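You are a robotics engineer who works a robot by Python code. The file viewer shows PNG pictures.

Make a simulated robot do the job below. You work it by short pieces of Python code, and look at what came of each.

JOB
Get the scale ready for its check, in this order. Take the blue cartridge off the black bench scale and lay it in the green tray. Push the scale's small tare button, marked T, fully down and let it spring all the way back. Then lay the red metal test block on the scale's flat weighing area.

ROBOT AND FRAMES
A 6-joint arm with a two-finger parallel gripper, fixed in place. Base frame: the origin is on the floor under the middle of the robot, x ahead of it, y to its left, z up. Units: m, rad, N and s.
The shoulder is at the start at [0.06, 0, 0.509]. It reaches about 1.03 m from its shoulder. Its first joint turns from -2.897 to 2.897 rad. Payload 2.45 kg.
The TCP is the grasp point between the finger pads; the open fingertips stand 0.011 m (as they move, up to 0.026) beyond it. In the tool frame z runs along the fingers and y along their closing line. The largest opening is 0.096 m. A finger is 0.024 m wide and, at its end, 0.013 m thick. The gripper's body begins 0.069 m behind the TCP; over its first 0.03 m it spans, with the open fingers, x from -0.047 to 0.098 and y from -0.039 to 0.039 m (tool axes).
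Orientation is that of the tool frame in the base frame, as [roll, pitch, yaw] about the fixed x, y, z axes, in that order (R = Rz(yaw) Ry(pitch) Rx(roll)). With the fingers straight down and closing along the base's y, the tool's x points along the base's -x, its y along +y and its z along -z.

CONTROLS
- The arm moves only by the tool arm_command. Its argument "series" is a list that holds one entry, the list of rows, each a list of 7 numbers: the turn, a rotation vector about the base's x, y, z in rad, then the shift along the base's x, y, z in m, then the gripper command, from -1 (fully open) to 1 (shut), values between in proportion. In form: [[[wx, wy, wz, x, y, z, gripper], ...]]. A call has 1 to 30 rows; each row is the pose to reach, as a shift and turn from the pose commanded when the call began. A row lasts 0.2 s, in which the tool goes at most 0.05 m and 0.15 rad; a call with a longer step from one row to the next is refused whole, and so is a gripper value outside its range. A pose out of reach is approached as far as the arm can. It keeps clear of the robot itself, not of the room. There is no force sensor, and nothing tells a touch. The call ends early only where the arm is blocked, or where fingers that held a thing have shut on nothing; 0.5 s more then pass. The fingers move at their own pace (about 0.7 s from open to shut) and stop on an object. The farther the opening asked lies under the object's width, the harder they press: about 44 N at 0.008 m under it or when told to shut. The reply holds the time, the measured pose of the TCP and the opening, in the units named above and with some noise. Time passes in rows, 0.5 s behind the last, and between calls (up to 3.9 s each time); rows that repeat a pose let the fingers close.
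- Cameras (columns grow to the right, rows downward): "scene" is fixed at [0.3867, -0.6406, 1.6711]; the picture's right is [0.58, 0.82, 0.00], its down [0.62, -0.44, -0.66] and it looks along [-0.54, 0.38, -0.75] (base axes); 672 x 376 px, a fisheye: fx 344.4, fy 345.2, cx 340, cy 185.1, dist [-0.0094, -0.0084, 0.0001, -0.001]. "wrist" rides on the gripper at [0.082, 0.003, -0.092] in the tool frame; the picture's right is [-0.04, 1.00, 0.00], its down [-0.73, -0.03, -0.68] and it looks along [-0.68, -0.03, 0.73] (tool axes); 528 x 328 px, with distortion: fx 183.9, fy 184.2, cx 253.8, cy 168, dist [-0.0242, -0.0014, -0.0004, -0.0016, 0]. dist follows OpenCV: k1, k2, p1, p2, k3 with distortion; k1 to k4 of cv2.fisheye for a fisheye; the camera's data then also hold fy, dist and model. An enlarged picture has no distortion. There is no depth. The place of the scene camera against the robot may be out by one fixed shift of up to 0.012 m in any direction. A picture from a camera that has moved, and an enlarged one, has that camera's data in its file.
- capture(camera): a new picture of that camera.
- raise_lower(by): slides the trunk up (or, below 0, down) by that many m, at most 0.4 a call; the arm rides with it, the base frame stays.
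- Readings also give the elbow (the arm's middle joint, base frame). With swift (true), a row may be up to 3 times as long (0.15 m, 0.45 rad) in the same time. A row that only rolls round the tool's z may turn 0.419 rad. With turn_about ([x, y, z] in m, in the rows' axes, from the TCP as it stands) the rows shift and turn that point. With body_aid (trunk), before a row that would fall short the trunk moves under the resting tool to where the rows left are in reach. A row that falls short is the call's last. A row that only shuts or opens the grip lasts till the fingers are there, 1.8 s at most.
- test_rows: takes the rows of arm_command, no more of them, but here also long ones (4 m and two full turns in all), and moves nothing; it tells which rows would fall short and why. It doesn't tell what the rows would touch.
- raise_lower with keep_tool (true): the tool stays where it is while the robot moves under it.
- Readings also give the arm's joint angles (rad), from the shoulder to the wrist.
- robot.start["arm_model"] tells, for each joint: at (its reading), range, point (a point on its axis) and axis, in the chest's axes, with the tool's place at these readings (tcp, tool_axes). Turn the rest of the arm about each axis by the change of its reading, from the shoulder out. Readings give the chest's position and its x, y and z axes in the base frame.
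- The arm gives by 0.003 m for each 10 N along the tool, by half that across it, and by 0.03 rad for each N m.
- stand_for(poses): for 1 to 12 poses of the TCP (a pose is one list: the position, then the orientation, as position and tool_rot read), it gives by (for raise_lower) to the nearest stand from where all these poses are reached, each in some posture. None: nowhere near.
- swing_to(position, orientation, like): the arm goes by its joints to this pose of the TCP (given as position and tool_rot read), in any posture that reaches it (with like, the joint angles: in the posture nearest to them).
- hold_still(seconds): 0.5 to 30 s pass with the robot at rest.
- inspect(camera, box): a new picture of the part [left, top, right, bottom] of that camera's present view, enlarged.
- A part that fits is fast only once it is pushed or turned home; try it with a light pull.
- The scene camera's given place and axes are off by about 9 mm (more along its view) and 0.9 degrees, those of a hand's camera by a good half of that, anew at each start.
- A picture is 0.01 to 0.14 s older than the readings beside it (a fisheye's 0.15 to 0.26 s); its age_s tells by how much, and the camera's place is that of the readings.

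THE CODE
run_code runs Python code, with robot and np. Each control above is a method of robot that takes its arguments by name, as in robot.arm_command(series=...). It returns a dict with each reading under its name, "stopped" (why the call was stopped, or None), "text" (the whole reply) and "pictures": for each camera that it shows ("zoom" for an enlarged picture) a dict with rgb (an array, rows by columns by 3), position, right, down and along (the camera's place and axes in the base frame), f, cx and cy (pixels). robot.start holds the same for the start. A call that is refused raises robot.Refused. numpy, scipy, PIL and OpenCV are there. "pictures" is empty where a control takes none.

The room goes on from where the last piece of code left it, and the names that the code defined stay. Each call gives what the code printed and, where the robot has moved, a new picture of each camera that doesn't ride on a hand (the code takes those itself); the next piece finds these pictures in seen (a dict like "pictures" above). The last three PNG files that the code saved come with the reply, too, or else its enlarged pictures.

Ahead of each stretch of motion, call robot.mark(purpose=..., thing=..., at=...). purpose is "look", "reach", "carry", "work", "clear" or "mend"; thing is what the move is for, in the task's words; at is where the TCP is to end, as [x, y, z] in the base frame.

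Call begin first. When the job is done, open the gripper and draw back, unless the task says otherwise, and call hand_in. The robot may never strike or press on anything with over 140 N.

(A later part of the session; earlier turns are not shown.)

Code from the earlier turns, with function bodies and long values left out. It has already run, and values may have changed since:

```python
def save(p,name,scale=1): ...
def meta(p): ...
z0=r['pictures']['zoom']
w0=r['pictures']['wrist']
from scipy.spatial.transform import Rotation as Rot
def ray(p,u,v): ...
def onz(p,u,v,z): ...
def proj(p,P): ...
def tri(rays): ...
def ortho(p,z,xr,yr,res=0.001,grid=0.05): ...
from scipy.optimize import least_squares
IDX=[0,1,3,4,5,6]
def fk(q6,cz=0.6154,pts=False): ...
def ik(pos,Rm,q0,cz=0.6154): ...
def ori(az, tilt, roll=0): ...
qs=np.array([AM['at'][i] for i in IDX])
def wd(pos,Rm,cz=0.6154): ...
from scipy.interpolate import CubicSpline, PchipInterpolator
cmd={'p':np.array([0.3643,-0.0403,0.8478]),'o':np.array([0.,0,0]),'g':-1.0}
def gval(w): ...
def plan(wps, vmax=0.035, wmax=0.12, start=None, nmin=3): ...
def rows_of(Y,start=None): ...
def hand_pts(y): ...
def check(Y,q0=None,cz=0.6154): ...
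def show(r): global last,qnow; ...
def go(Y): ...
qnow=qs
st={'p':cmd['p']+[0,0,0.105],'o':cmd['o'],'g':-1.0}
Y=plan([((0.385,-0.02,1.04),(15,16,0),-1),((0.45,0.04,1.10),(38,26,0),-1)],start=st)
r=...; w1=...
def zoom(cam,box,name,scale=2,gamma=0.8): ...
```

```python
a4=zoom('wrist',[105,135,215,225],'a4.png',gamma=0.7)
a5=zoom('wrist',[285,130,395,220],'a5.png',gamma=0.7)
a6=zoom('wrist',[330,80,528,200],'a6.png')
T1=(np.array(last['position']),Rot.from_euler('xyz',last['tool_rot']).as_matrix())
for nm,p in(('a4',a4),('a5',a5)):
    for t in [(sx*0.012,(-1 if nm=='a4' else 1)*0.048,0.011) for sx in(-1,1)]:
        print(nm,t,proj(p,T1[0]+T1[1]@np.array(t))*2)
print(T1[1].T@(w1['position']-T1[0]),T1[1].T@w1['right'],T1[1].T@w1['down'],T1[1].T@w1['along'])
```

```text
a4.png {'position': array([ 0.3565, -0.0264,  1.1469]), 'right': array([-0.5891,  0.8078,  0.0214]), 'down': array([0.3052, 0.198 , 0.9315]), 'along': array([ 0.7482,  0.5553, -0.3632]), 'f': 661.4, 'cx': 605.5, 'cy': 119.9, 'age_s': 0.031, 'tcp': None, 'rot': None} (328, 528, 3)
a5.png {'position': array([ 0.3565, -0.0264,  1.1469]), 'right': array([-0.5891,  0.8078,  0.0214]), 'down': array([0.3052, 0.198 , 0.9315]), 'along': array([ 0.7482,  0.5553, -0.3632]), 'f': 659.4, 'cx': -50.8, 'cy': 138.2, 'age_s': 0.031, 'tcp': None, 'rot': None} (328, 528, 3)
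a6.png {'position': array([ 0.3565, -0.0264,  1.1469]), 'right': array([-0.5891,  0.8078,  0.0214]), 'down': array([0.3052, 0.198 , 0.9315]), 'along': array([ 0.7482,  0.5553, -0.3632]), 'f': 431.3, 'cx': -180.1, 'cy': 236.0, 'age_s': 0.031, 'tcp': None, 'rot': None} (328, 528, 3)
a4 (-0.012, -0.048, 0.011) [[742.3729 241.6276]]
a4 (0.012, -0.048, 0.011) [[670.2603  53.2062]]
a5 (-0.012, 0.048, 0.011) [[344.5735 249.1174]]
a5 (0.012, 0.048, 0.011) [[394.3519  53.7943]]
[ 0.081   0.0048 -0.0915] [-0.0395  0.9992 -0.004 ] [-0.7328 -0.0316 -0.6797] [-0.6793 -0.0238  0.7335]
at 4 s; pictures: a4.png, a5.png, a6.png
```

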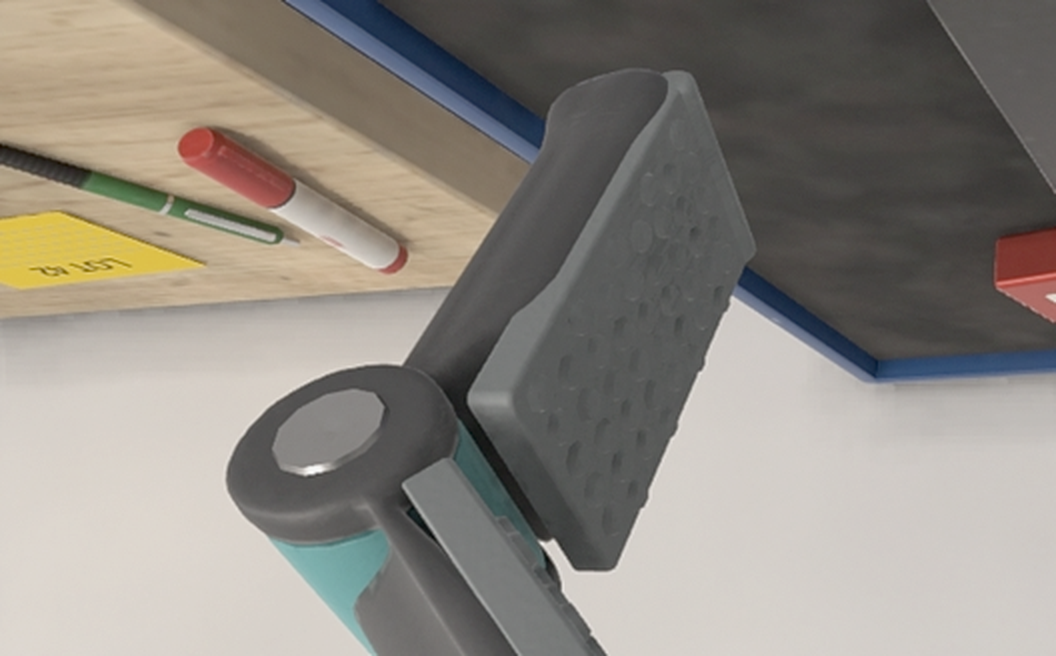

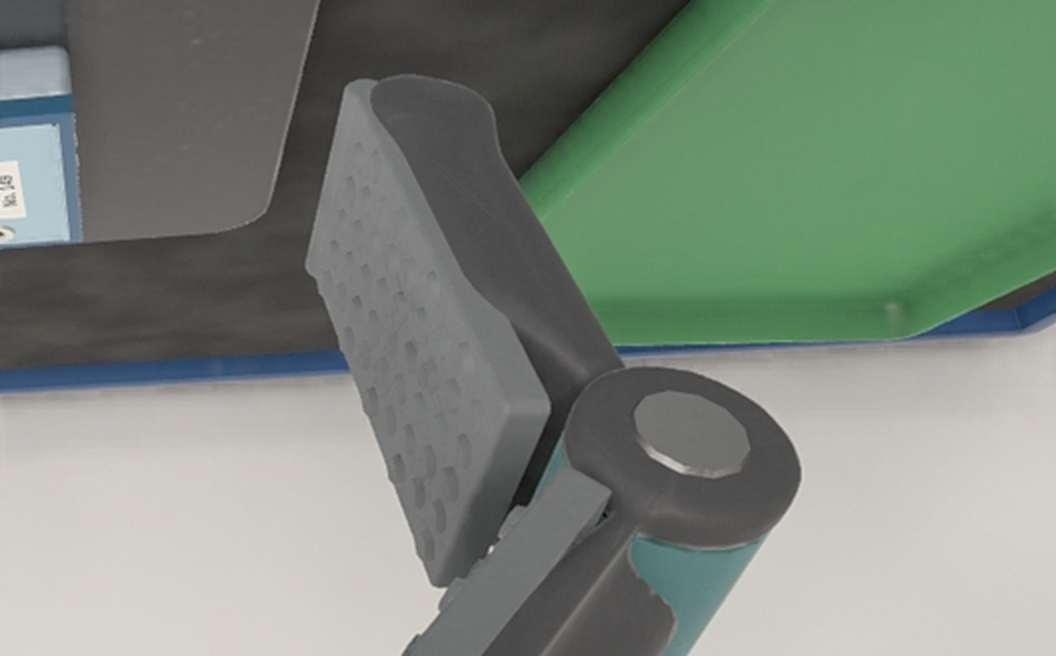

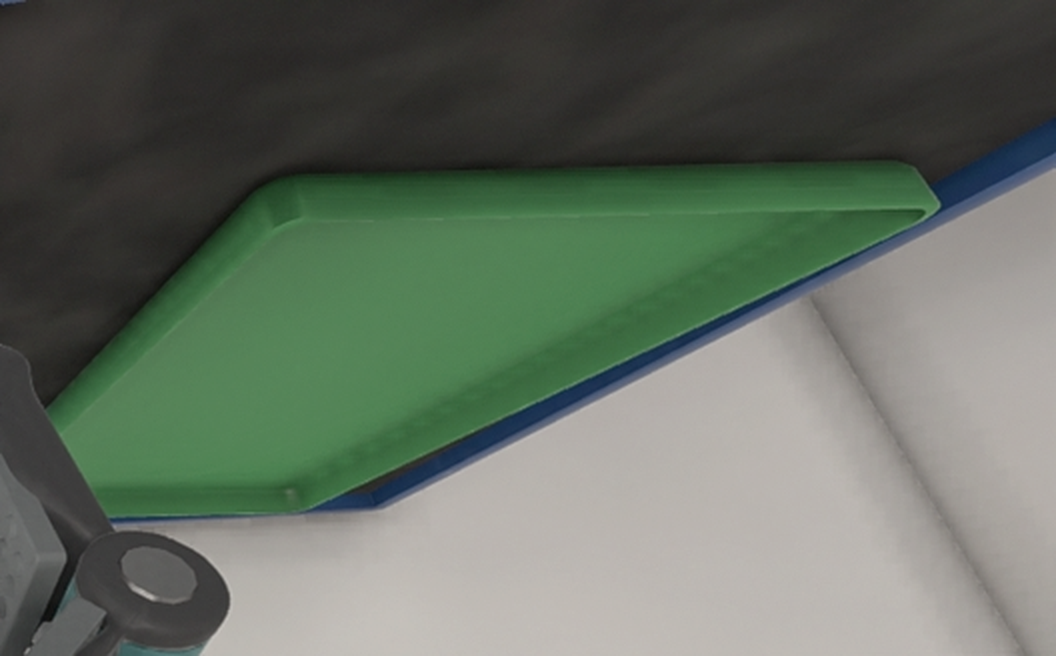

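```python
def camR(p): 
    M=np.array([p['right'],p['down'],p['along']]).T;U,_,V=np.linalg.svd(M);return U@V
Tp0=np.array([0.3643,-0.0404,0.8473]);TR0=Rot.from_euler('xyz',robot.start['tool_rot']).as_matrix()
cT=TR0.T@(w0['position']-Tp0);cR=TR0.T@camR(w0);print(cT)
def toolpose(w):
    R=camR(w)@cR.T;return w['position']-R@cT,R
IM={}  # name:(pic,scale,kind,wrist picture that gives the tool pose)
for n,s,k,w in[('z0',1,'s',w0),('z2',1,'s',w0),('z4',1.5,'s',w0),('z5',1.5,'s',w0),('z6',1.5,'s',w0),('a3',1.5,'s',w1),('w0',2,'w',w0),('w1',2,'w',w1),('a1',2,'w',w1),('a2',2,'w',w1),('a4',2,'w',w1),('a5',2,'w',w1),('a6',2,'w',w1)]:
    IM[n]=(globals()[n],s,k,w)
OB={
'dNL':[('z4',104,330),('a1',647,117)],'dFL':[('z4',172,338),('a1',650,185)],'dFR':[('z4',241,490),('a1',400,213)],'dNR':[('z4',171,479),('a1',376,149)],
'hN':[('z4',441,415),('a2',650,239)],'hF':[('z4',618,441),('a2',684,384)],
'lNL':[('z4',459,397),('a2',723,261)],'lFL':[('z4',570,411),('a2',738,355)],'lFR':[('z4',600,464),('a2',620,364)],'lNR':[('z4',488,448),('a2',594,271)],
'cNL':[('z4',370,349),('a2',817,181)],'cFL':[('z4',612,383),('a2',831,397)],'cFR':[('z4',694,517),('a2',553,416)],'cNR':[('z4',440,483),('a2',473,211)],
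'Tx':[('z4',253,549),('a1',290,213)],'Tf':[('z4',229,546),('a1',283,192)],
'bNL':[('z5',447,414),('a2',445,516)],'bFL':[('z5',509,411),('a2',478,543)],'bFR':[('z5',668,585),('a2',284,572)],'bNR':[('z5',606,588),('a2',250,545)],
'BNL':[('z5',358,375,2),('a2',476,480,2)],'BFL':[('z5',503,364,2),('a2',558,547,2)],'BFR':[('z5',756,635,2),('a2',268,592,2)],'BNR':[('z5',600,643,2),('a2',167,527,2)],'BNRb':[('z5',533,661,3),('a2',170,452,3)],
'lock':[('z2',370,387,3),('w1',221,161,2)],'cabFL':[('z0',350,130,2),('a6',378,507,3)],
'h6':[('z2',308,388,3),('w1',189,106,3)],'h5':[('z2',251,407,3),('w1',230,18,3)],
'h1':[('z2',76,467,3),('w0',480,242,2)],'h2':[('z2',133,447,3),('w0',470,313,2)],'h3':[('z2',167,435,3),('w0',464,363,2)],'h4':[('z2',205,423,3),('w0',456,432,2)],
'trNR':[('z0',162,213,4),('a6',288,224,6)],'trNL':[('z0',130,114,4),('a6',935,209,6)],'trFL':[('z0',356,156,4),('a6',298,512,6)],
'@tLp':[('a4',690,72,3)],'@tLm':[('a4',757,250,3)],'@tRp':[('a5',347,83,3)],'@tRm':[('a5',306,266,3)],
'@pLp':[('a4',508,397,3)],'@pLm':[('a4',612,570,3)],'@pRp':[('a5',508,407,3)],'@pRm':[('a5',433,586,3)],
'@jL':[('a4',328,432),('a3',372,592,3)],'@jR':[('a5',692,433)],'@jc':[('a3',440,595,3),('z6',198,718,3)],
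'@led':[('z6',331,548),('a3',411,369)],'@led2':[('z6',377,586),('a3',486,369)],
}
def gp(g):
    tw,tz,ty,pw,pz,jx,jy,jz,lx,ly,lz=g
    return {'@tLp':(tw,-ty,tz),'@tLm':(-tw,-ty,tz),'@tRp':(tw,ty,tz),'@tRm':(-tw,ty,tz),'@pLp':(pw,-ty,pz),'@pLm':(-pw,-ty,pz),'@pRp':(pw,ty,pz),'@pRm':(-pw,ty,pz),'@jL':(jx,-jy,jz),'@jR':(jx,jy,jz),'@jc':(0,-jy,jz),'@led':(lx,-ly,lz),'@led2':(-lx,-ly,lz)}
G0=np.array([0.0115,0.0105,0.048,0.0115,-0.025,0.013,0.06,-0.03,0.007,0.039,-0.08]);GS=np.array([0.001,0.001,0.0005,0.001,0.02,0.005,0.02,0.02,0.005,0.002,0.02])
LEVEL=[['dNL','dFL','dFR','dNR'],['hN','hF'],['lNL','lFL','lFR','lNR'],['cNL','cFL','cFR','cNR'],['Tx','Tf'],['bNL','bFL','bFR','bNR'],['BNL','BFL','BFR','BNR']]
def corr(p,kind,x=None):
    x=CAL if x is None else x
    d=x[:6] if kind=='s' else x[6:12]
    R=camR(p);R2=R@Rot.from_rotvec(d[3:]).as_matrix()
    q=dict(p);q['position']=np.array(p['position'])+R@d[:3];q['right'],q['down'],q['along']=R2.T;return q
def ba(verbose=True):
    global CAL,PT,GP
    names=[n for n in OB if n[0]!='@']
    obs=[]
    for n,L in OB.items():
        for o in L:
            p,s,k,w=IM[o[0]];u=(o[1]+.5)/s-.5;v=(o[2]+.5)/s-.5
            d=ray(p,u,v)[1];sig=np.hypot((o[3] if len(o)>3 else 1.2)/(s*p['f']),0.0008 if k=='s' else 0.0015)
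            obs.append((n,o[0],camR(p).T@d,sig,d))
    X0=[tri([(np.array(IM[o[1]][0]['position']),o[4]) for o in obs if o[0]==n])[0] for n in names]
    TP={k:toolpose(v[3]) for k,v in IM.items()};CR={k:camR(v[0]) for k,v in IM.items()}
    def f(x):
        P=dict(zip(names,x[23:].reshape(-1,3)));G=gp(x[12:23]);res=[]
        dR={'s':Rot.from_rotvec(x[3:6]).as_matrix(),'w':Rot.from_rotvec(x[9:12]).as_matrix()};dT={'s':x[:3],'w':x[6:9]}
        C={k:(v[0]['position']+CR[k]@dT[v[2]],CR[k]@dR[v[2]]) for k,v in IM.items()}
        for n,im,dc,sig,_ in obs:
            X=P[n] if n[0]!='@' else TP[im][0]+TP[im][1]@np.array(G[n])
            c=C[im][1].T@(X-C[im][0]);res+=list((c/np.linalg.norm(c)-dc)/sig)
        res+=list(x[:3]/0.01)+list(x[3:6]/0.012)+list(x[6:9]/0.004)+list(x[9:12]/0.007)+list((x[12:23]-G0)/GS)
        for L in LEVEL:
            zz=np.array([P[n][2] for n in L]);res+=list((zz-zz.mean())/0.0003)
        return np.array(res)
    s=least_squares(f,np.r_[np.zeros(12),G0,np.ravel(X0)],loss='soft_l1',x_scale=0.01)
    CAL=s.x[:12];GP=s.x[12:23];PT=dict(zip(names,s.x[23:].reshape(-1,3)))
    sd=np.sqrt(np.diag(np.linalg.inv(s.jac.T@s.jac)))
    print('cost',s.cost,'cal',CAL,'g',GP)
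    rr=np.linalg.norm(s.fun[:3*len(obs)].reshape(-1,3),axis=1)
    print([(o[0],o[1],round(float(a),1)) for o,a in zip(obs,rr) if a>1.8])
    if verbose:
        for i,n in enumerate(names): print(n,PT[n],sd[23+3*i:26+3*i])
ba()
```

```text
[ 0.0831  0.0043 -0.0927]
cost 26.395246294571884 cal [ 0.0085 -0.005  -0.0029 -0.0086 -0.0077  0.0102  0.0032  0.0025 -0.0048
  0.0197 -0.0046 -0.0055] g [ 0.0118  0.0105  0.0483  0.0113 -0.032   0.0129  0.0596 -0.0363  0.0067
  0.0373 -0.1016]
[('h6', 'z2', 2.3), ('h4', 'z2', 2.1), ('@tLm', 'a4', 2.0), ('@tRp', 'a5', 2.2), ('@tRm', 'a5', 2.2), ('@pRp', 'a5', 1.9)]
dNL [0.494  0.1235 0.9742] [0.0019 0.0018 0.0024]
dFL [0.5107 0.1401 0.9742] [0.0021 0.002  0.0024]
dFR [0.5532 0.0973 0.9741] [0.0023 0.0016 0.0024]
dNR [0.5366 0.0807 0.9742] [0.0021 0.0014 0.0023]
hN [0.5786 0.1651 0.9936] [0.0029 0.0025 0.0026]
hF [0.6184 0.2048 0.9935] [0.0034 0.003  0.0027]
lNL [0.5793 0.1802 0.9927] [0.0029 0.0026 0.0026]
lFL [0.6047 0.2055 0.9927] [0.0032 0.0029 0.0026]
lFR [0.6188 0.1908 0.9927] [0.0033 0.0028 0.0026]
lNR [0.5934 0.1657 0.9928] [0.0029 0.0025 0.0026]
cNL [0.5531 0.1759 0.992 ] [0.0026 0.0026 0.0026]
cFL [0.6098 0.232  0.992 ] [0.0034 0.0033 0.0026]
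cFR [0.6451 0.1959 0.9919] [0.0035 0.0029 0.0026]
cNR [0.5891 0.1394 0.992 ] [0.0028 0.0022 0.0026]
Tx [0.5653 0.0742 0.9765] [0.0022 0.0015 0.0022]
Tf [0.5594 0.0692 0.9765] [0.0022 0.0014 0.0022]
bNL [0.7393 0.236  0.973 ] [0.0045 0.0037 0.0034]
bFL [0.7502 0.2527 0.9729] [0.0047 0.0039 0.0034]
bFR [0.7926 0.2248 0.973 ] [0.0049 0.0037 0.0034]
bNR [0.7818 0.2091 0.9729] [0.0047 0.0035 0.0034]
BNL [0.7204 0.2315 0.9712] [0.0044 0.0037 0.0034]
BFL [0.7457 0.2729 0.9711] [0.0048 0.0042 0.0034]
BFR [0.8124 0.2312 0.9711] [0.0052 0.0039 0.0034]
BNR [0.7858 0.1894 0.9711] [0.0047 0.0034 0.0034]
BNRb [0.7868 0.1897 0.9516] [0.0052 0.0037 0.0038]
lock [ 0.6176 -0.0761  0.9393] [0.0045 0.0025 0.0042]
cabFL [0.5035 0.7122 0.9542] [0.0072 0.0273 0.0094]
h6 [ 0.5987 -0.1001  0.9177] [0.0055 0.0034 0.0057]
h5 [ 0.5969 -0.1015  0.8209] [0.0054 0.0039 0.0073]
h1 [ 0.5952 -0.1021  0.3274] [0.0067 0.0049 0.015 ]
h2 [ 0.5945 -0.1023  0.5391] [0.006  0.0038 0.0091]
h3 [ 0.5944 -0.1012  0.6366] [0.0058 0.0033 0.0069]
h4 [ 0.5961 -0.1004  0.732 ] [0.0066 0.003  0.0055]
trNR [0.412  0.284  0.9706] [0.007  0.0353 0.0213]
trNL [0.2886 0.4356 0.9765] [0.0066 0.0388 0.0164]
trFL [0.5268 0.6315 0.9669] [0.0107 0.0378 0.0136]
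at 4 s; pictures: none, as the robot has not moved
```

```python
Y=plan([((0.52,0.107,1.09),(44,27,0),gval(0.088)),((0.558,0.145,1.058),(45,27,0),gval(0.08))])
check(Y,cz=0.6133)
robot.mark(purpose='reach',thing='blue cartridge',at=[0.592,0.179,0.998])
r=go(Y)
w2=robot.capture(camera='wrist')['pictures']['wrist']; print(meta(w2)); save(w2,'w2.png',2)
print(toolpose(w2)[0])
for n in ['dNL','dFR','Tx','cNL','cFR','BNR','BFL']: print(n,proj(corr(w2,'w'),PT[n]))
```

```text
[ 0.459  0.048  1.1   39.009 26.188  0.    -0.986] q [ 0.04  0.02  0.88  0.31  1.87 -0.57] e0.0000 wd0.758 tip z 1.073 body [ 0.392 -0.056  1.118]
[ 0.477  0.065  1.098 40.885 26.537  0.    -0.951] q [-0.    0.06  0.83  0.31  1.87 -0.56] e0.0000 wd0.764 tip z 1.072 body [ 0.413 -0.042  1.116]
[ 0.499  0.087  1.095 42.816 26.872  0.    -0.896] q [-0.05  0.13  0.77  0.31  1.86 -0.55] e0.0000 wd0.772 tip z 1.068 body [ 0.439 -0.023  1.112]
[ 0.521  0.108  1.09  44.035 27.     0.    -0.83 ] q [-0.1   0.19  0.7   0.3   1.86 -0.53] e0.0000 wd0.779 tip z 1.063 body [ 0.463 -0.003  1.107]
[ 0.541  0.128  1.077 44.721 27.     0.    -0.752] q [-0.14  0.22  0.7   0.28  1.82 -0.52] e0.0000 wd0.780 tip z 1.050 body [0.484 0.016 1.094]
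[ 0.552  0.139  1.065 44.966 27.     0.    -0.696] q [-0.16  0.23  0.73  0.27  1.78 -0.51] e0.0000 wd0.776 tip z 1.038 body [0.496 0.028 1.082]
[ 0.558  0.145  1.058 45.    27.     0.    -0.667] q [-0.17  0.24  0.74  0.27  1.76 -0.51] e0.0000 wd0.775 tip z 1.031 body [0.502 0.034 1.075]
stopped None t 5.9 pos [0.5579, 0.1453, 1.0593] err [-0.0001  0.0003  0.0013] roterr [ 0.0002 -0.0022  0.0015] gap 0.0806 q [-0.171  0.243  0.728  0.271  1.768 -0.51 ] chest [0.0005, -0.0007, 0.6133] [-0.149, 0.001]
{'position': array([0.4762, 0.0662, 1.1035]), 'right': array([-0.6823,  0.7309,  0.0174]), 'down': array([0.2633, 0.2235, 0.9385]), 'along': array([ 0.6821,  0.6449, -0.3449]), 'f': 183.9, 'cx': 253.8, 'cy': 168.0, 'fy': 184.2, 'dist': array([-0.0242, -0.0014, -0.0004, -0.0016,  0.    ]), 'model': 'radial', 'age_s': 0.049}
[0.5612 0.1453 1.0585]
dNL [[298.3115 -17.5889]]
dFR [[203.7258  29.849 ]]
Tx [[162.0344  21.8902]]
cNL [[279.6255 103.4035]]
cFR [[235.3662 145.927 ]]
BNR [[186.6453 161.7265]]
BFL [[235.5039 166.7311]]
at 6 s; pictures: scene, w2.png
```

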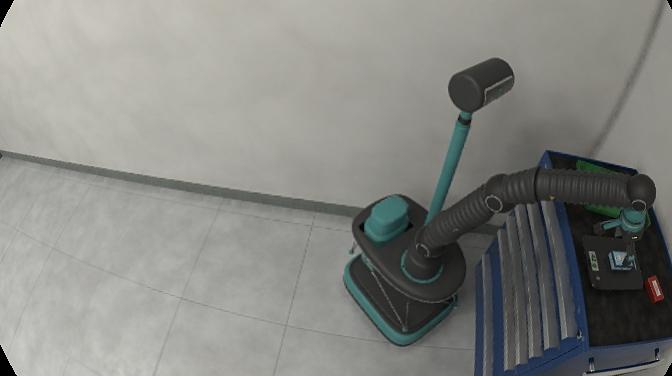

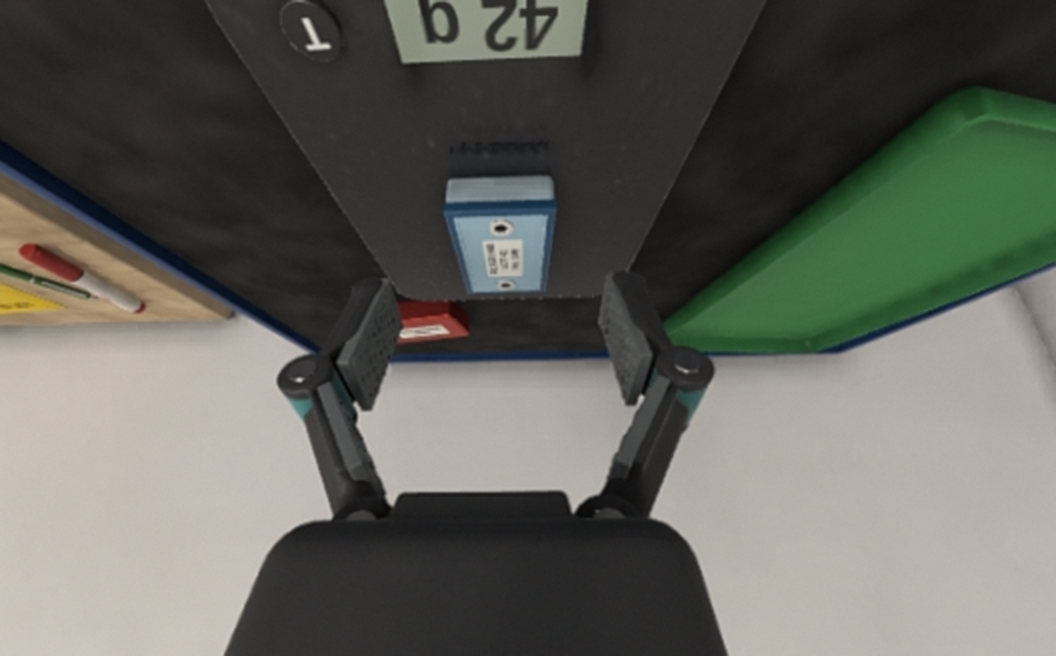

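```python
b1=zoom('wrist',[175,80,325,180],'b1.png')
b2=zoom('wrist',[125,0,305,70],'b2.png')
b3=zoom('scene',[595,205,665,275],'b3.png',1.5)
T2=(np.array(last['position']),Rot.from_euler('xyz',last['tool_rot']).as_matrix())
print(robot.capture(camera='wrist')['text'])
for w,T in((w0,(Tp0,TR0)),(w1,T1),(w2,T2)): print(T[1].T@(w['position']-T[0]),Rot.from_matrix(cR.T@T[1].T@camR(w)).as_rotvec())
```

```text
b1.png {'position': array([0.4762, 0.0662, 1.1035]), 'right': array([-0.6823,  0.7309,  0.0174]), 'down': array([0.2633, 0.2235, 0.9385]), 'along': array([ 0.6821,  0.6449, -0.3449]), 'f': 599.4, 'cx': 275.8, 'cy': 289.0, 'age_s': 0.049, 'tcp': None, 'rot': None} (328, 528, 3)
b2.png {'position': array([0.4762, 0.0662, 1.1035]), 'right': array([-0.6823,  0.7309,  0.0174]), 'down': array([0.2633, 0.2235, 0.9385]), 'along': array([ 0.6821,  0.6449, -0.3449]), 'f': 523.2, 'cx': 377.9, 'cy': 551.0, 'age_s': 0.049, 'tcp': None, 'rot': None} (328, 528, 3)
b3.png {'position': array([ 0.3867, -0.6406,  1.6711]), 'right': array([0.5778, 0.8162, 0.    ]), 'down': array([ 0.6156, -0.4358, -0.6567]), 'along': array([-0.536 ,  0.3794, -0.7542]), 'f': 1186.2, 'cx': -1098.8, 'cy': 48.8, 'age_s': 0.217, 'tcp': None, 'rot': None} (672, 672, 3)
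taken
[ 0.0831  0.0043 -0.0927] [ 0. -0.  0.]
[ 0.081   0.0048 -0.0915] [0.0013 0.0035 0.0013]
[ 0.0811  0.0019 -0.0911] [ 0.0028  0.0001 -0.0004]
at 6 s; pictures: b1.png, b2.png, b3.png
```

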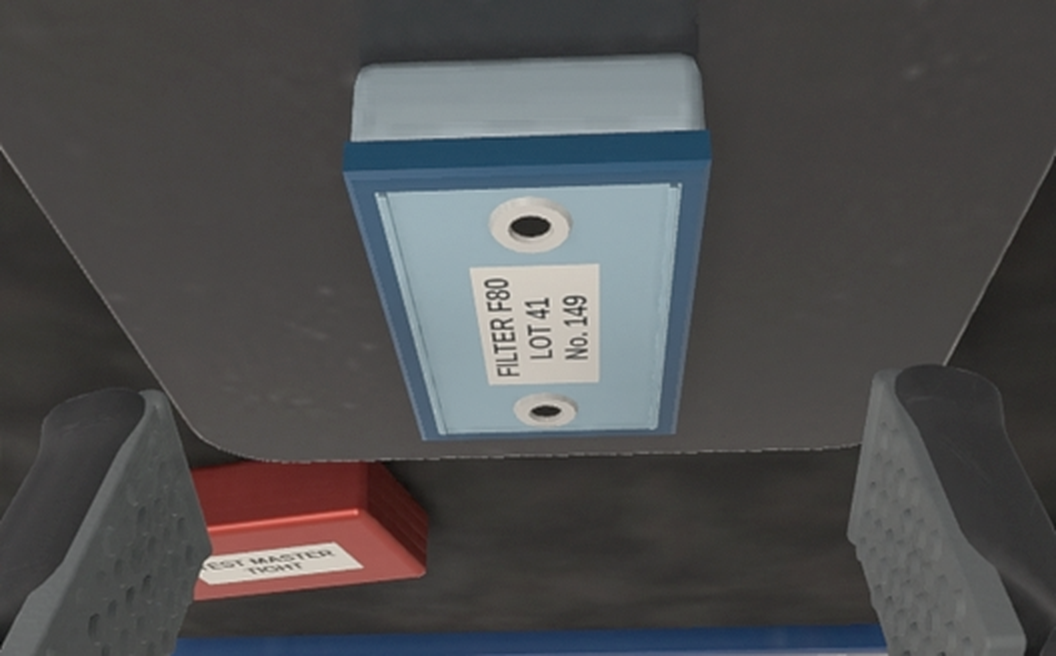

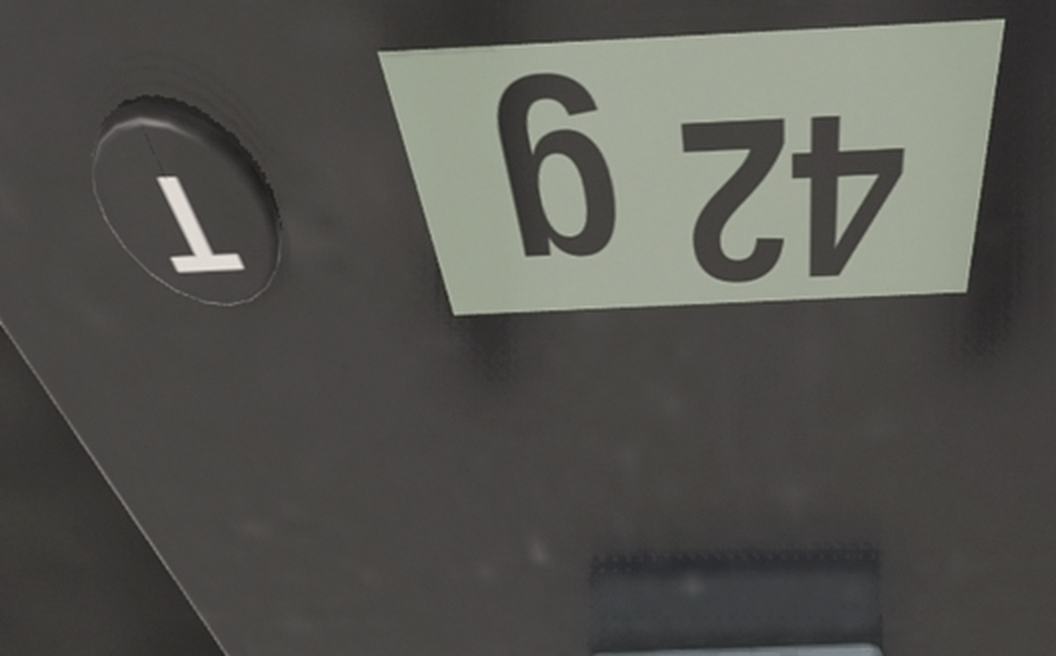

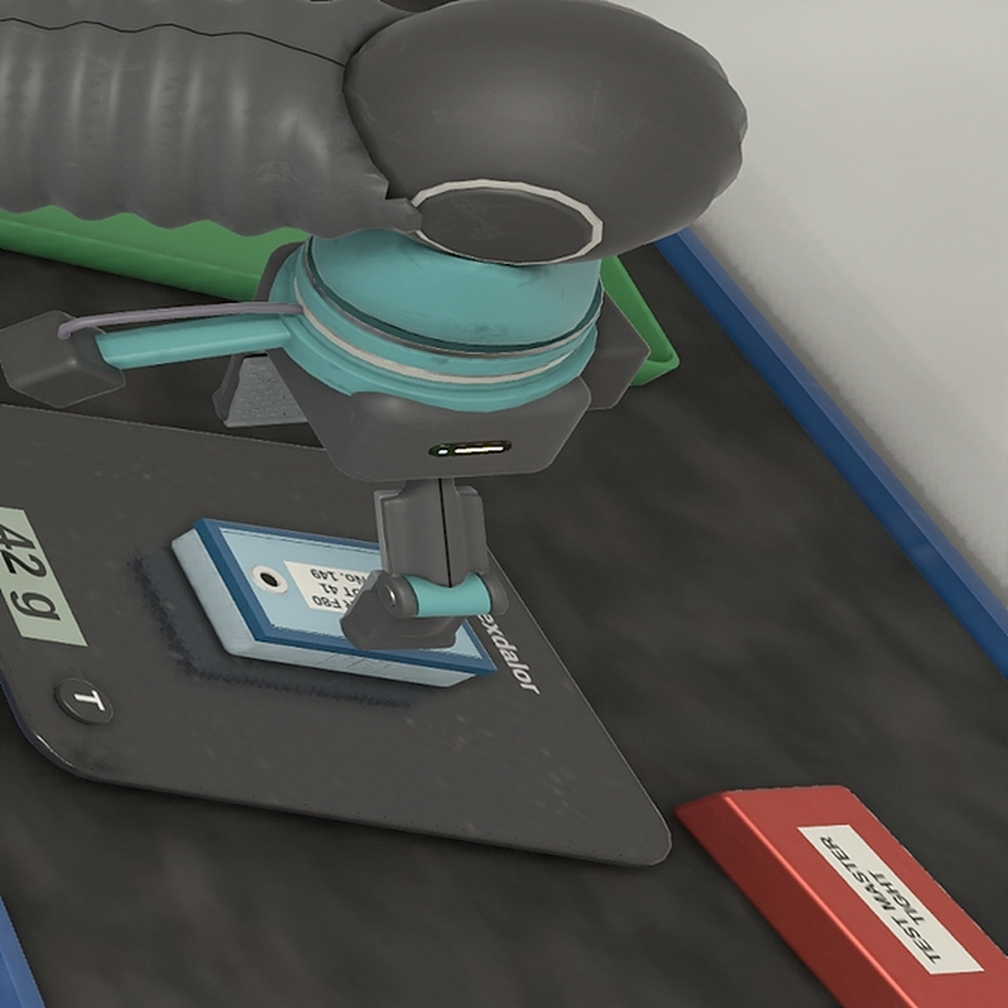

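```python
cT=np.array([0.082,0.003,-0.092])
for n,s,k,w in[('w2',2,'w',w2),('b1',2,'w',w2),('b2',2,'w',w2),('b3',1.5,'s',w2)]: IM[n]=(globals()[n],s,k,w)
def add(d):
    for k,v in d.items(): OB.setdefault(k,[]).append(v)
add({'dNL':('b2',1005,18),'dFL':('b2',966,292),'dFR':('b2',454,316),'dNR':('b2',377,51),'Tx':('b2',207,263),'Tf':('b2',167,177),
'hN':('b1',530,226),'hF':('b1',545,411),'lNL':('b1',599,264),'lFL':('b1',598,382),'lFR':('b1',488,385),'lNR':('b1',470,267),
'cNL':('b1',711,158),'cFL':('b1',676,434),'cFR':('b1',422,441),'cNR':('b1',343,172),'bNL':('b1',334,542),'bFL':('b1',363,568),'BNL':('b1',360,512,2),'BFL':('b1',427,575,2),
'@led':('b3',442,452),'@led2':('b3',503,448),'trNR':('w2',975,118,5),'trFL':('w2',812,352,3),'cabFL':('w2',838,351,3)})
def ba(verbose=True):
    global CAL,PT,GP,DV
    names=[n for n in OB if n[0]!='@'];views=[]
    for v in IM.values():
        if not any(v[3] is w for w in views): views.append(v[3])
    VI={k:[i for i,w in enumerate(views) if w is v[3]][0] for k,v in IM.items()};nv=len(views)
    obs=[]
    for n,L in OB.items():
        for o in L:
            p,s,k,w=IM[o[0]];u=(o[1]+.5)/s-.5;v=(o[2]+.5)/s-.5
            d=ray(p,u,v)[1];sig=np.hypot((o[3] if len(o)>3 else 1.2)/(s*p['f']),0.0004 if k=='s' else 0.0008)
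            obs.append((n,o[0],camR(p).T@d,sig,d))
    X0=[tri([(np.array(IM[o[1]][0]['position']),o[4]) for o in obs if o[0]==n])[0] for n in names]
    TP0=[toolpose(w) for w in views];SR=camR(z0);k0=23+6*nv
    def f(x):
        P=dict(zip(names,x[k0:].reshape(-1,3)));G=gp(x[12:23]);res=[];dv=x[23:k0].reshape(-1,6)
        TP=[(t+d[:3],Rot.from_rotvec(d[3:]).as_matrix()@R) for (t,R),d in zip(TP0,dv)]
        Sc=(z0['position']+SR@x[:3],SR@Rot.from_rotvec(x[3:6]).as_matrix());wR=cR@Rot.from_rotvec(x[9:12]).as_matrix();wT=cT+cR@x[6:9]
        WC=[(t+R@wT,R@wR) for t,R in TP]
        for n,im,dc,sig,_ in obs:
            i=VI[im];X=P[n] if n[0]!='@' else TP[i][0]+TP[i][1]@np.array(G[n]);C=Sc if IM[im][2]=='s' else WC[i]
            c=C[1].T@(X-C[0]);res+=list((c/np.linalg.norm(c)-dc)/sig)
        res+=list(x[:3]/0.01)+list(x[3:6]/0.012)+list(x[6:9]/0.004)+list(x[9:12]/0.007)+list((x[12:23]-G0)/GS)+list((dv/[.001,.001,.001,.002,.002,.002]).ravel())
        for L in LEVEL:
            zz=np.array([P[n][2] for n in L]);res+=list((zz-zz.mean())/0.0003)
        return np.array(res)
    s=least_squares(f,np.r_[np.zeros(12),G0,np.zeros(6*nv),np.ravel(X0)],loss='soft_l1',f_scale=2,x_scale=0.01)
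    CAL=s.x[:12];GP=s.x[12:23];PT=dict(zip(names,s.x[k0:].reshape(-1,3)));DV=s.x[23:k0].reshape(-1,6)
    sd=np.sqrt(np.diag(np.linalg.inv(s.jac.T@s.jac)))
    print('cost',s.cost,'cal',CAL,'g',GP);print(DV)
    rr=np.linalg.norm(s.fun[:3*len(obs)].reshape(-1,3),axis=1)
    print([(o[0],o[1],round(float(a),1)) for o,a in zip(obs,rr) if a>1.8])
    if verbose:
        for i,n in enumerate(names): print(n,PT[n],sd[k0+3*i:k0+3+3*i])
ba()
```

```text
cost 40.72774207308235 cal [ 0.0098 -0.0062  0.0024 -0.0118 -0.0065  0.0082  0.0049  0.0015 -0.0059
  0.0154 -0.0078 -0.0053] g [ 0.0118  0.0106  0.0483  0.0114 -0.0317  0.0129  0.0598 -0.0358  0.0067
  0.0383 -0.1022]
[[ 0.0011 -0.0002 -0.0002 -0.0005  0.0014 -0.0004]
 [-0.0003 -0.0006  0.0003  0.0009 -0.0012 -0.0004]
 [-0.0007  0.0007 -0.0001  0.0004  0.0003 -0.0001]]
[('h6', 'z2', 2.0), ('h4', 'z2', 1.9), ('@tLm', 'a4', 2.1), ('@tRp', 'a5', 2.7), ('@tRm', 'a5', 2.7), ('@pRp', 'a5', 2.4)]
dNL [0.4926 0.1231 0.9752] [0.0012 0.0013 0.0016]
dFL [0.5097 0.14   0.9751] [0.0013 0.0014 0.0016]
dFR [0.5522 0.0973 0.9751] [0.0014 0.0012 0.0016]
dNR [0.5351 0.0803 0.9752] [0.0013 0.0012 0.0016]
hN [0.5766 0.1638 0.9957] [0.0018 0.0017 0.0017]
hF [0.6162 0.203  0.9955] [0.0021 0.002  0.0017]
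lNL [0.5772 0.1787 0.9949] [0.0017 0.0017 0.0017]
lFL [0.6026 0.2038 0.9949] [0.002  0.0019 0.0017]
lFR [0.6167 0.1893 0.9949] [0.002  0.0019 0.0017]
lNR [0.5911 0.1643 0.9949] [0.0018 0.0016 0.0017]
cNL [0.5505 0.1738 0.9944] [0.0016 0.0017 0.0017]
cFL [0.6074 0.2302 0.9943] [0.0021 0.0022 0.0017]
cFR [0.6431 0.1943 0.9943] [0.0022 0.0019 0.0017]
cNR [0.5866 0.138  0.9942] [0.0017 0.0015 0.0017]
Tx [0.5637 0.0739 0.9779] [0.0014 0.0012 0.0016]
Tf [0.5579 0.0684 0.9779] [0.0014 0.0012 0.0016]
bNL [0.7356 0.2328 0.9766] [0.0028 0.0024 0.002 ]
bFL [0.7466 0.2497 0.9766] [0.0029 0.0025 0.0021]
bFR [0.7889 0.222  0.9766] [0.0031 0.0025 0.0021]
bNR [0.778  0.2064 0.9765] [0.003  0.0024 0.0021]
BNL [0.7169 0.2285 0.9748] [0.0028 0.0024 0.0021]
BFL [0.7423 0.2698 0.9748] [0.0031 0.0028 0.0021]
BFR [0.8087 0.2285 0.9748] [0.0034 0.0027 0.0021]
BNR [0.7819 0.1868 0.9748] [0.0031 0.0024 0.0021]
BNRb [0.7832 0.1872 0.9553] [0.0038 0.0027 0.0025]
lock [ 0.6153 -0.0762  0.9409] [0.0043 0.0022 0.004 ]
cabFL [0.5019 0.7005 0.9591] [0.0049 0.0195 0.0066]
h6 [ 0.5957 -0.1003  0.9193] [0.0045 0.0029 0.0051]
h5 [ 0.595  -0.1013  0.8227] [0.0047 0.0033 0.0068]
h1 [ 0.595  -0.1024  0.3324] [0.0067 0.0042 0.0139]
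h2 [ 0.5939 -0.1023  0.5423] [0.0057 0.0033 0.0084]
h3 [ 0.5935 -0.101   0.6391] [0.0054 0.0029 0.0063]
h4 [ 0.5947 -0.1001  0.734 ] [0.0053 0.0027 0.0047]
trNR [0.4102 0.2775 0.9749] [0.0025 0.0093 0.0059]
trNL [0.2894 0.4293 0.9795] [0.0059 0.037  0.0156]
trFL [0.5224 0.6155 0.9732] [0.0062 0.0268 0.0086]
at 6 s; pictures: none, as the robot has not moved
```

```python
def px(n,u,v):
    p,s,k,w=IM[n];return corr(p,k),(u+.5)/s-.5,(v+.5)/s-.5
def tool_y(n,u,v,y):
    o,d=ray(*px(n,u,v));t,R=toolpose(IM[n][3]);o=R.T@(o-t);d=R.T@d;return o+d*(y-o[1])/d[1]
for u,v,y in[(873,373,.0403),(849,536,.0403),(161,392,-.0403),(212,556,-.0403)]: print(tool_y('b1',u,v,y))
TRAY=np.array([onz(*px('z0',*a),0.975) for a in[(162,213),(130,113),(356,155),(425,272)]]);print(TRAY,TRAY.mean(0))
robot.mark(purpose='reach',thing='blue cartridge',at=[0.5916,0.1787,1.005])
Y=plan([((0.580,0.167,1.03),(44.8,27,0),gval(0.078)),((0.5916,0.1787,1.005),(44.8,27,0),gval(0.074))],vmax=0.02)
Y=np.vstack([Y,np.r_[Y[-1][:6],gval(0.044)]])
r=go(Y)
w3=robot.capture(camera='wrist')['pictures']['wrist']; save(w3,'w3.png',2)
c1=zoom('wrist',[175,100,325,200],'c1.png')
c2=zoom('scene',[590,222,660,292],'c2.png',1.5)
```

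```text
[0.0095 0.0403 0.0197]
[-0.0139  0.0403  0.0188]
[ 0.0117 -0.0403  0.0171]
[-0.013  -0.0403  0.0172]
[[0.4109 0.2779 0.975 ]
 [0.289  0.4389 0.975 ]
 [0.5249 0.6151 0.975 ]
 [0.6475 0.4481 0.975 ]] [0.468 0.445 0.975]
stopped None t 8.9 pos [0.5923, 0.1774, 1.0057] err [ 0.0007 -0.0013  0.0007] roterr [-0.0013  0.0018  0.0009] gap 0.0499 q [-0.229  0.244  0.897  0.241  1.59  -0.499] chest [0.0005, -0.0007, 0.6133] [-0.149, 0.001]
c1.png {'position': array([0.5084, 0.0995, 1.0501]), 'right': array([-0.6784,  0.7344,  0.02  ]), 'down': array([0.2684, 0.2224, 0.9373]), 'along': array([ 0.6839,  0.6413, -0.348 ]), 'f': 600.5, 'cx': 275.9, 'cy': 223.4, 'age_s': 0.05, 'tcp': None, 'rot': None} (328, 528, 3)
c2.png {'position': array([ 0.3867, -0.6406,  1.6711]), 'right': array([0.5778, 0.8162, 0.    ]), 'down': array([ 0.6156, -0.4358, -0.6567]), 'along': array([-0.536 ,  0.3794, -0.7542]), 'f': 1181.5, 'cx': -1066.0, 'cy': -32.1, 'age_s': 0.218, 'tcp': None, 'rot': None} (672, 672, 3)
at 9 s; pictures: scene, w3.png, c1.png, c2.png
```

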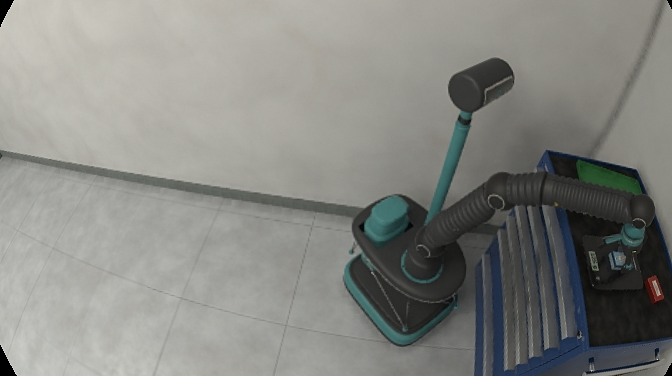

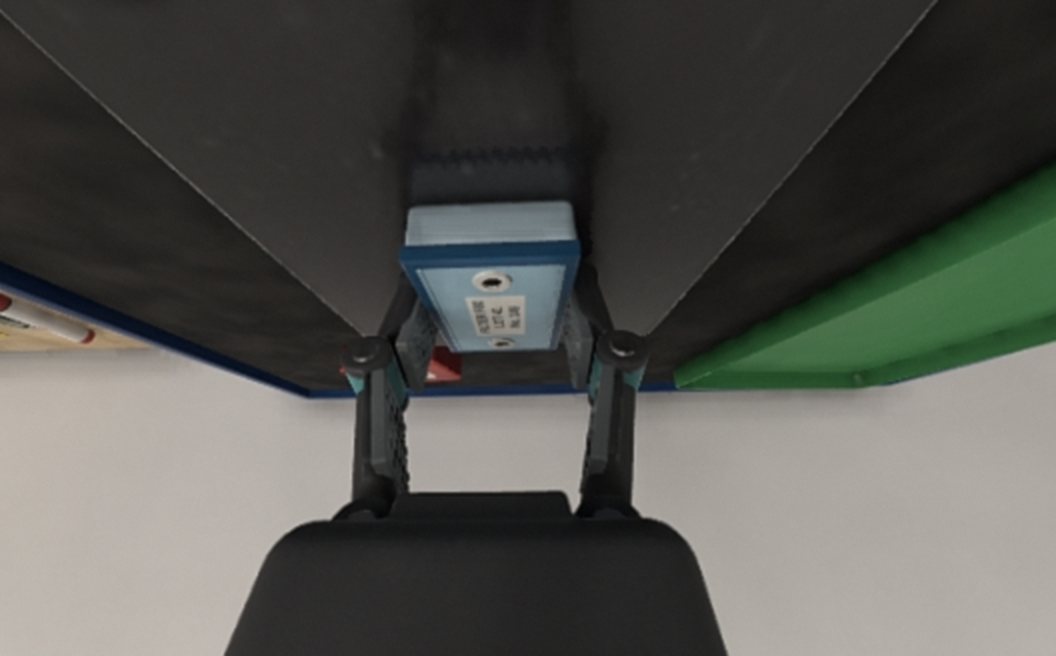

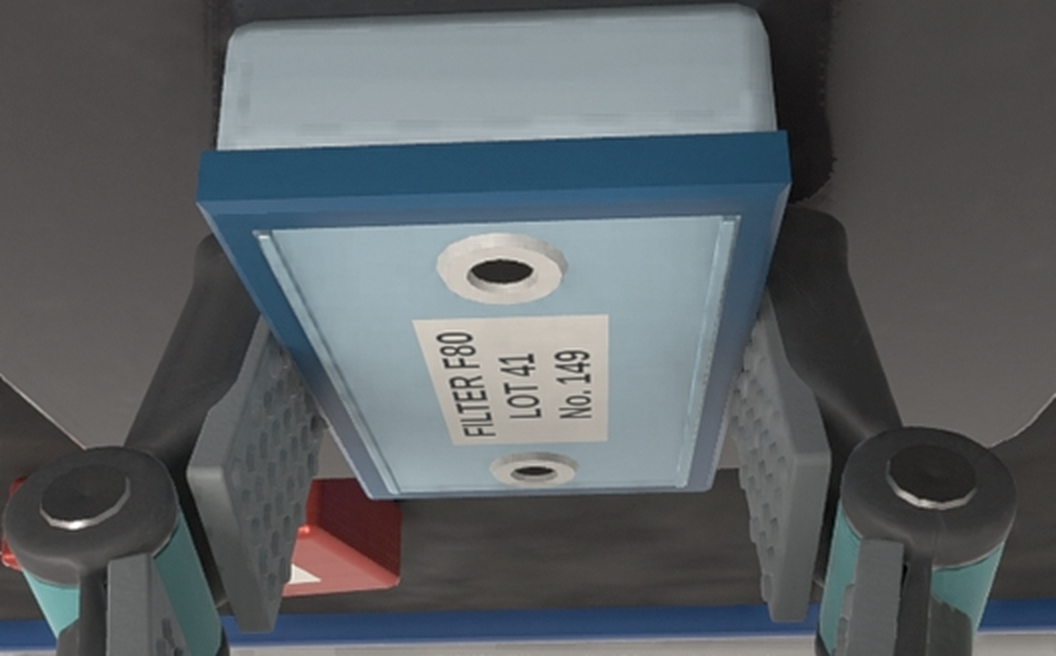

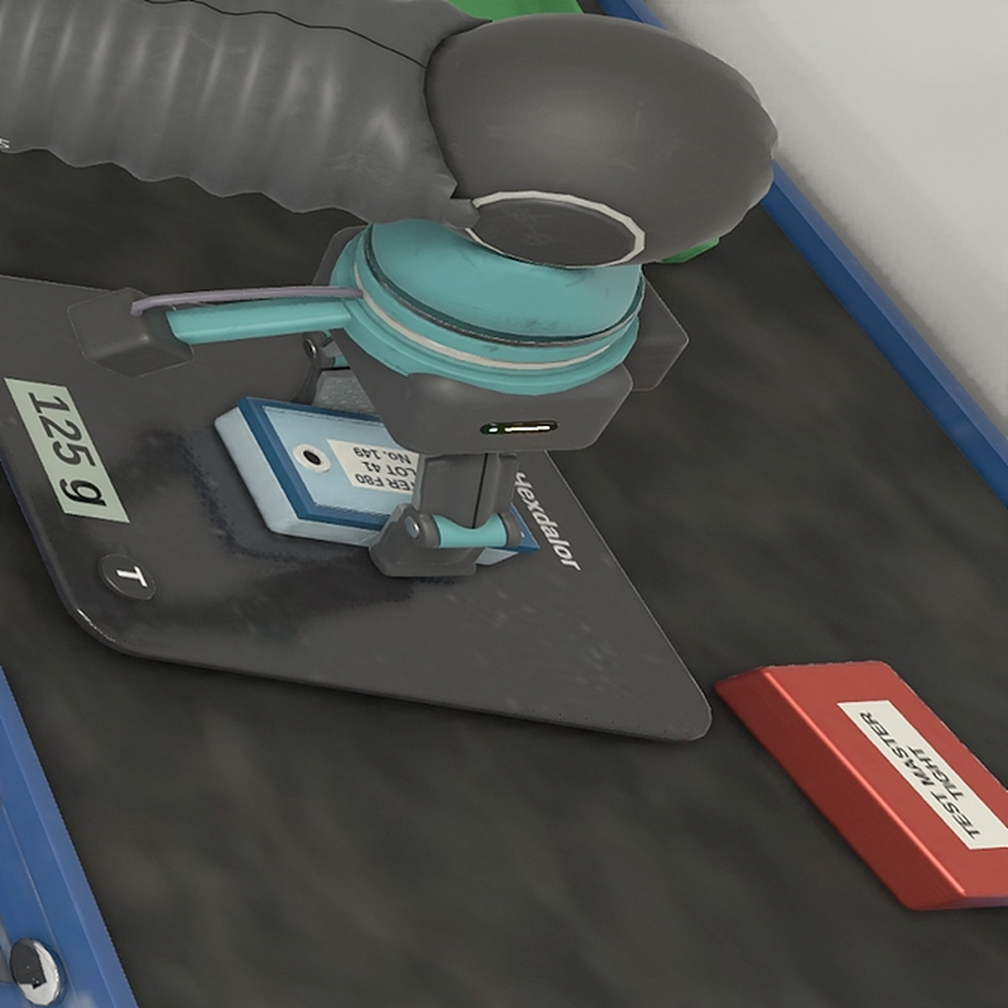

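```python
g=cmd['g']
Y=plan([((0.587,0.180,1.035),(44.8,27,0),g),((0.555,0.225,1.06),(44,27,0),g),((0.48,0.37,1.055),(40,27,0),g),((0.455,0.425,1.03),(38,27,0),g),((0.452,0.432,1.002),(38,27,0),g)],vmax=0.032)
check(Y,cz=0.6133)
robot.mark(purpose='carry',thing='blue cartridge',at=[0.452,0.432,0.988])
r=go(Y)
w4=robot.capture(camera='wrist')['pictures']['wrist']; save(w4,'w4.png',2)
d1=zoom('scene',[570,150,660,240],'d1.png',1.5)
d2=zoom('scene',[580,230,648,298],'d2.png',1.5)
```

```text
[ 0.591  0.179  1.017 44.8   27.     0.     0.083] q [-0.23  0.27  0.84  0.24  1.63 -0.49] e0.0000 wd0.764 tip z 0.990 body [0.534 0.068 1.034]
[ 0.585  0.181  1.039 44.787 27.     0.     0.083] q [-0.24  0.3   0.71  0.24  1.72 -0.46] e0.0000 wd0.779 tip z 1.012 body [0.529 0.07  1.056]
[ 0.571  0.201  1.054 44.462 27.     0.     0.083] q [-0.29  0.32  0.63  0.22  1.76 -0.4 ] e0.0000 wd0.785 tip z 1.027 body [0.513 0.09  1.071]
[ 0.555  0.224  1.06  44.016 27.     0.     0.083] q [-0.35  0.31  0.63  0.19  1.77 -0.34] e0.0000 wd0.786 tip z 1.033 body [0.497 0.114 1.077]
[ 0.541  0.249  1.06  43.461 27.     0.     0.083] q [-0.42  0.29  0.66  0.16  1.74 -0.28] e0.0000 wd0.783 tip z 1.033 body [0.481 0.139 1.077]
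[ 0.527  0.275  1.059 42.82  27.     0.     0.083] q [-0.48  0.28  0.67  0.12  1.73 -0.22] e0.0000 wd0.782 tip z 1.033 body [0.466 0.165 1.076]
[ 0.514  0.3    1.059 42.114 27.     0.     0.083] q [-0.55  0.28  0.67  0.08  1.72 -0.15] e0.0000 wd0.782 tip z 1.032 body [0.452 0.192 1.076]
[ 0.501  0.326  1.058 41.357 27.     0.     0.083] q [-0.62  0.29  0.66  0.05  1.72 -0.09] e0.0000 wd0.783 tip z 1.031 body [0.438 0.219 1.075]
[ 0.488  0.352  1.056 40.559 27.     0.     0.083] q [-0.68  0.31  0.64  0.01  1.72 -0.02] e0.0000 wd0.785 tip z 1.029 body [0.424 0.246 1.073]
[ 0.476  0.378  1.054 39.706 27.     0.     0.083] q [-0.75  0.34  0.6  -0.03  1.73  0.05] e0.0000 wd0.788 tip z 1.027 body [0.41  0.273 1.071]
[ 0.464  0.404  1.046 38.695 27.     0.     0.083] q [-0.81  0.35  0.61 -0.06  1.71  0.11] e0.0000 wd0.787 tip z 1.019 body [0.396 0.299 1.063]
[ 0.455  0.425  1.03  38.    27.     0.     0.083] q [-0.86  0.33  0.69 -0.09  1.65  0.16] e0.0000 wd0.780 tip z 1.003 body [0.385 0.321 1.047]
[ 0.452  0.431  1.012 38.    27.     0.     0.083] q [-0.87  0.3   0.81 -0.09  1.58  0.18] e0.0000 wd0.768 tip z 0.985 body [0.383 0.327 1.029]
[ 0.452  0.432  1.002 38.    27.     0.     0.083] q [-0.87  0.28  0.86 -0.09  1.54  0.19] e0.0000 wd0.760 tip z 0.975 body [0.383 0.328 1.019]
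stopped None t 12.1 pos [0.4515, 0.4324, 1.0013] err [-0.0005  0.0004 -0.0007] roterr [ 0.0028 -0.0013  0.0021] gap 0.0499 q [-0.869  0.272  0.873 -0.093  1.532  0.187] chest [0.0005, -0.0007, 0.6133] [-0.149, 0.001]
d1.png {'position': array([ 0.3867, -0.6406,  1.6711]), 'right': array([0.5778, 0.8162, 0.    ]), 'down': array([ 0.6156, -0.4358, -0.6567]), 'along': array([-0.536 ,  0.3794, -0.7542]), 'f': 1106.0, 'cx': -879.7, 'cy': 287.2, 'age_s': 0.236, 'tcp': None, 'rot': None} (672, 672, 3)
d2.png {'position': array([ 0.3867, -0.6406,  1.6711]), 'right': array([0.5778, 0.8162, 0.    ]), 'down': array([ 0.6156, -0.4358, -0.6567]), 'along': array([-0.536 ,  0.3794, -0.7542]), 'f': 1305.6, 'cx': -1112.0, 'cy': -94.1, 'age_s': 0.236, 'tcp': None, 'rot': None} (672, 672, 3)
at 12 s; pictures: scene, w4.png, d1.png, d2.png
```

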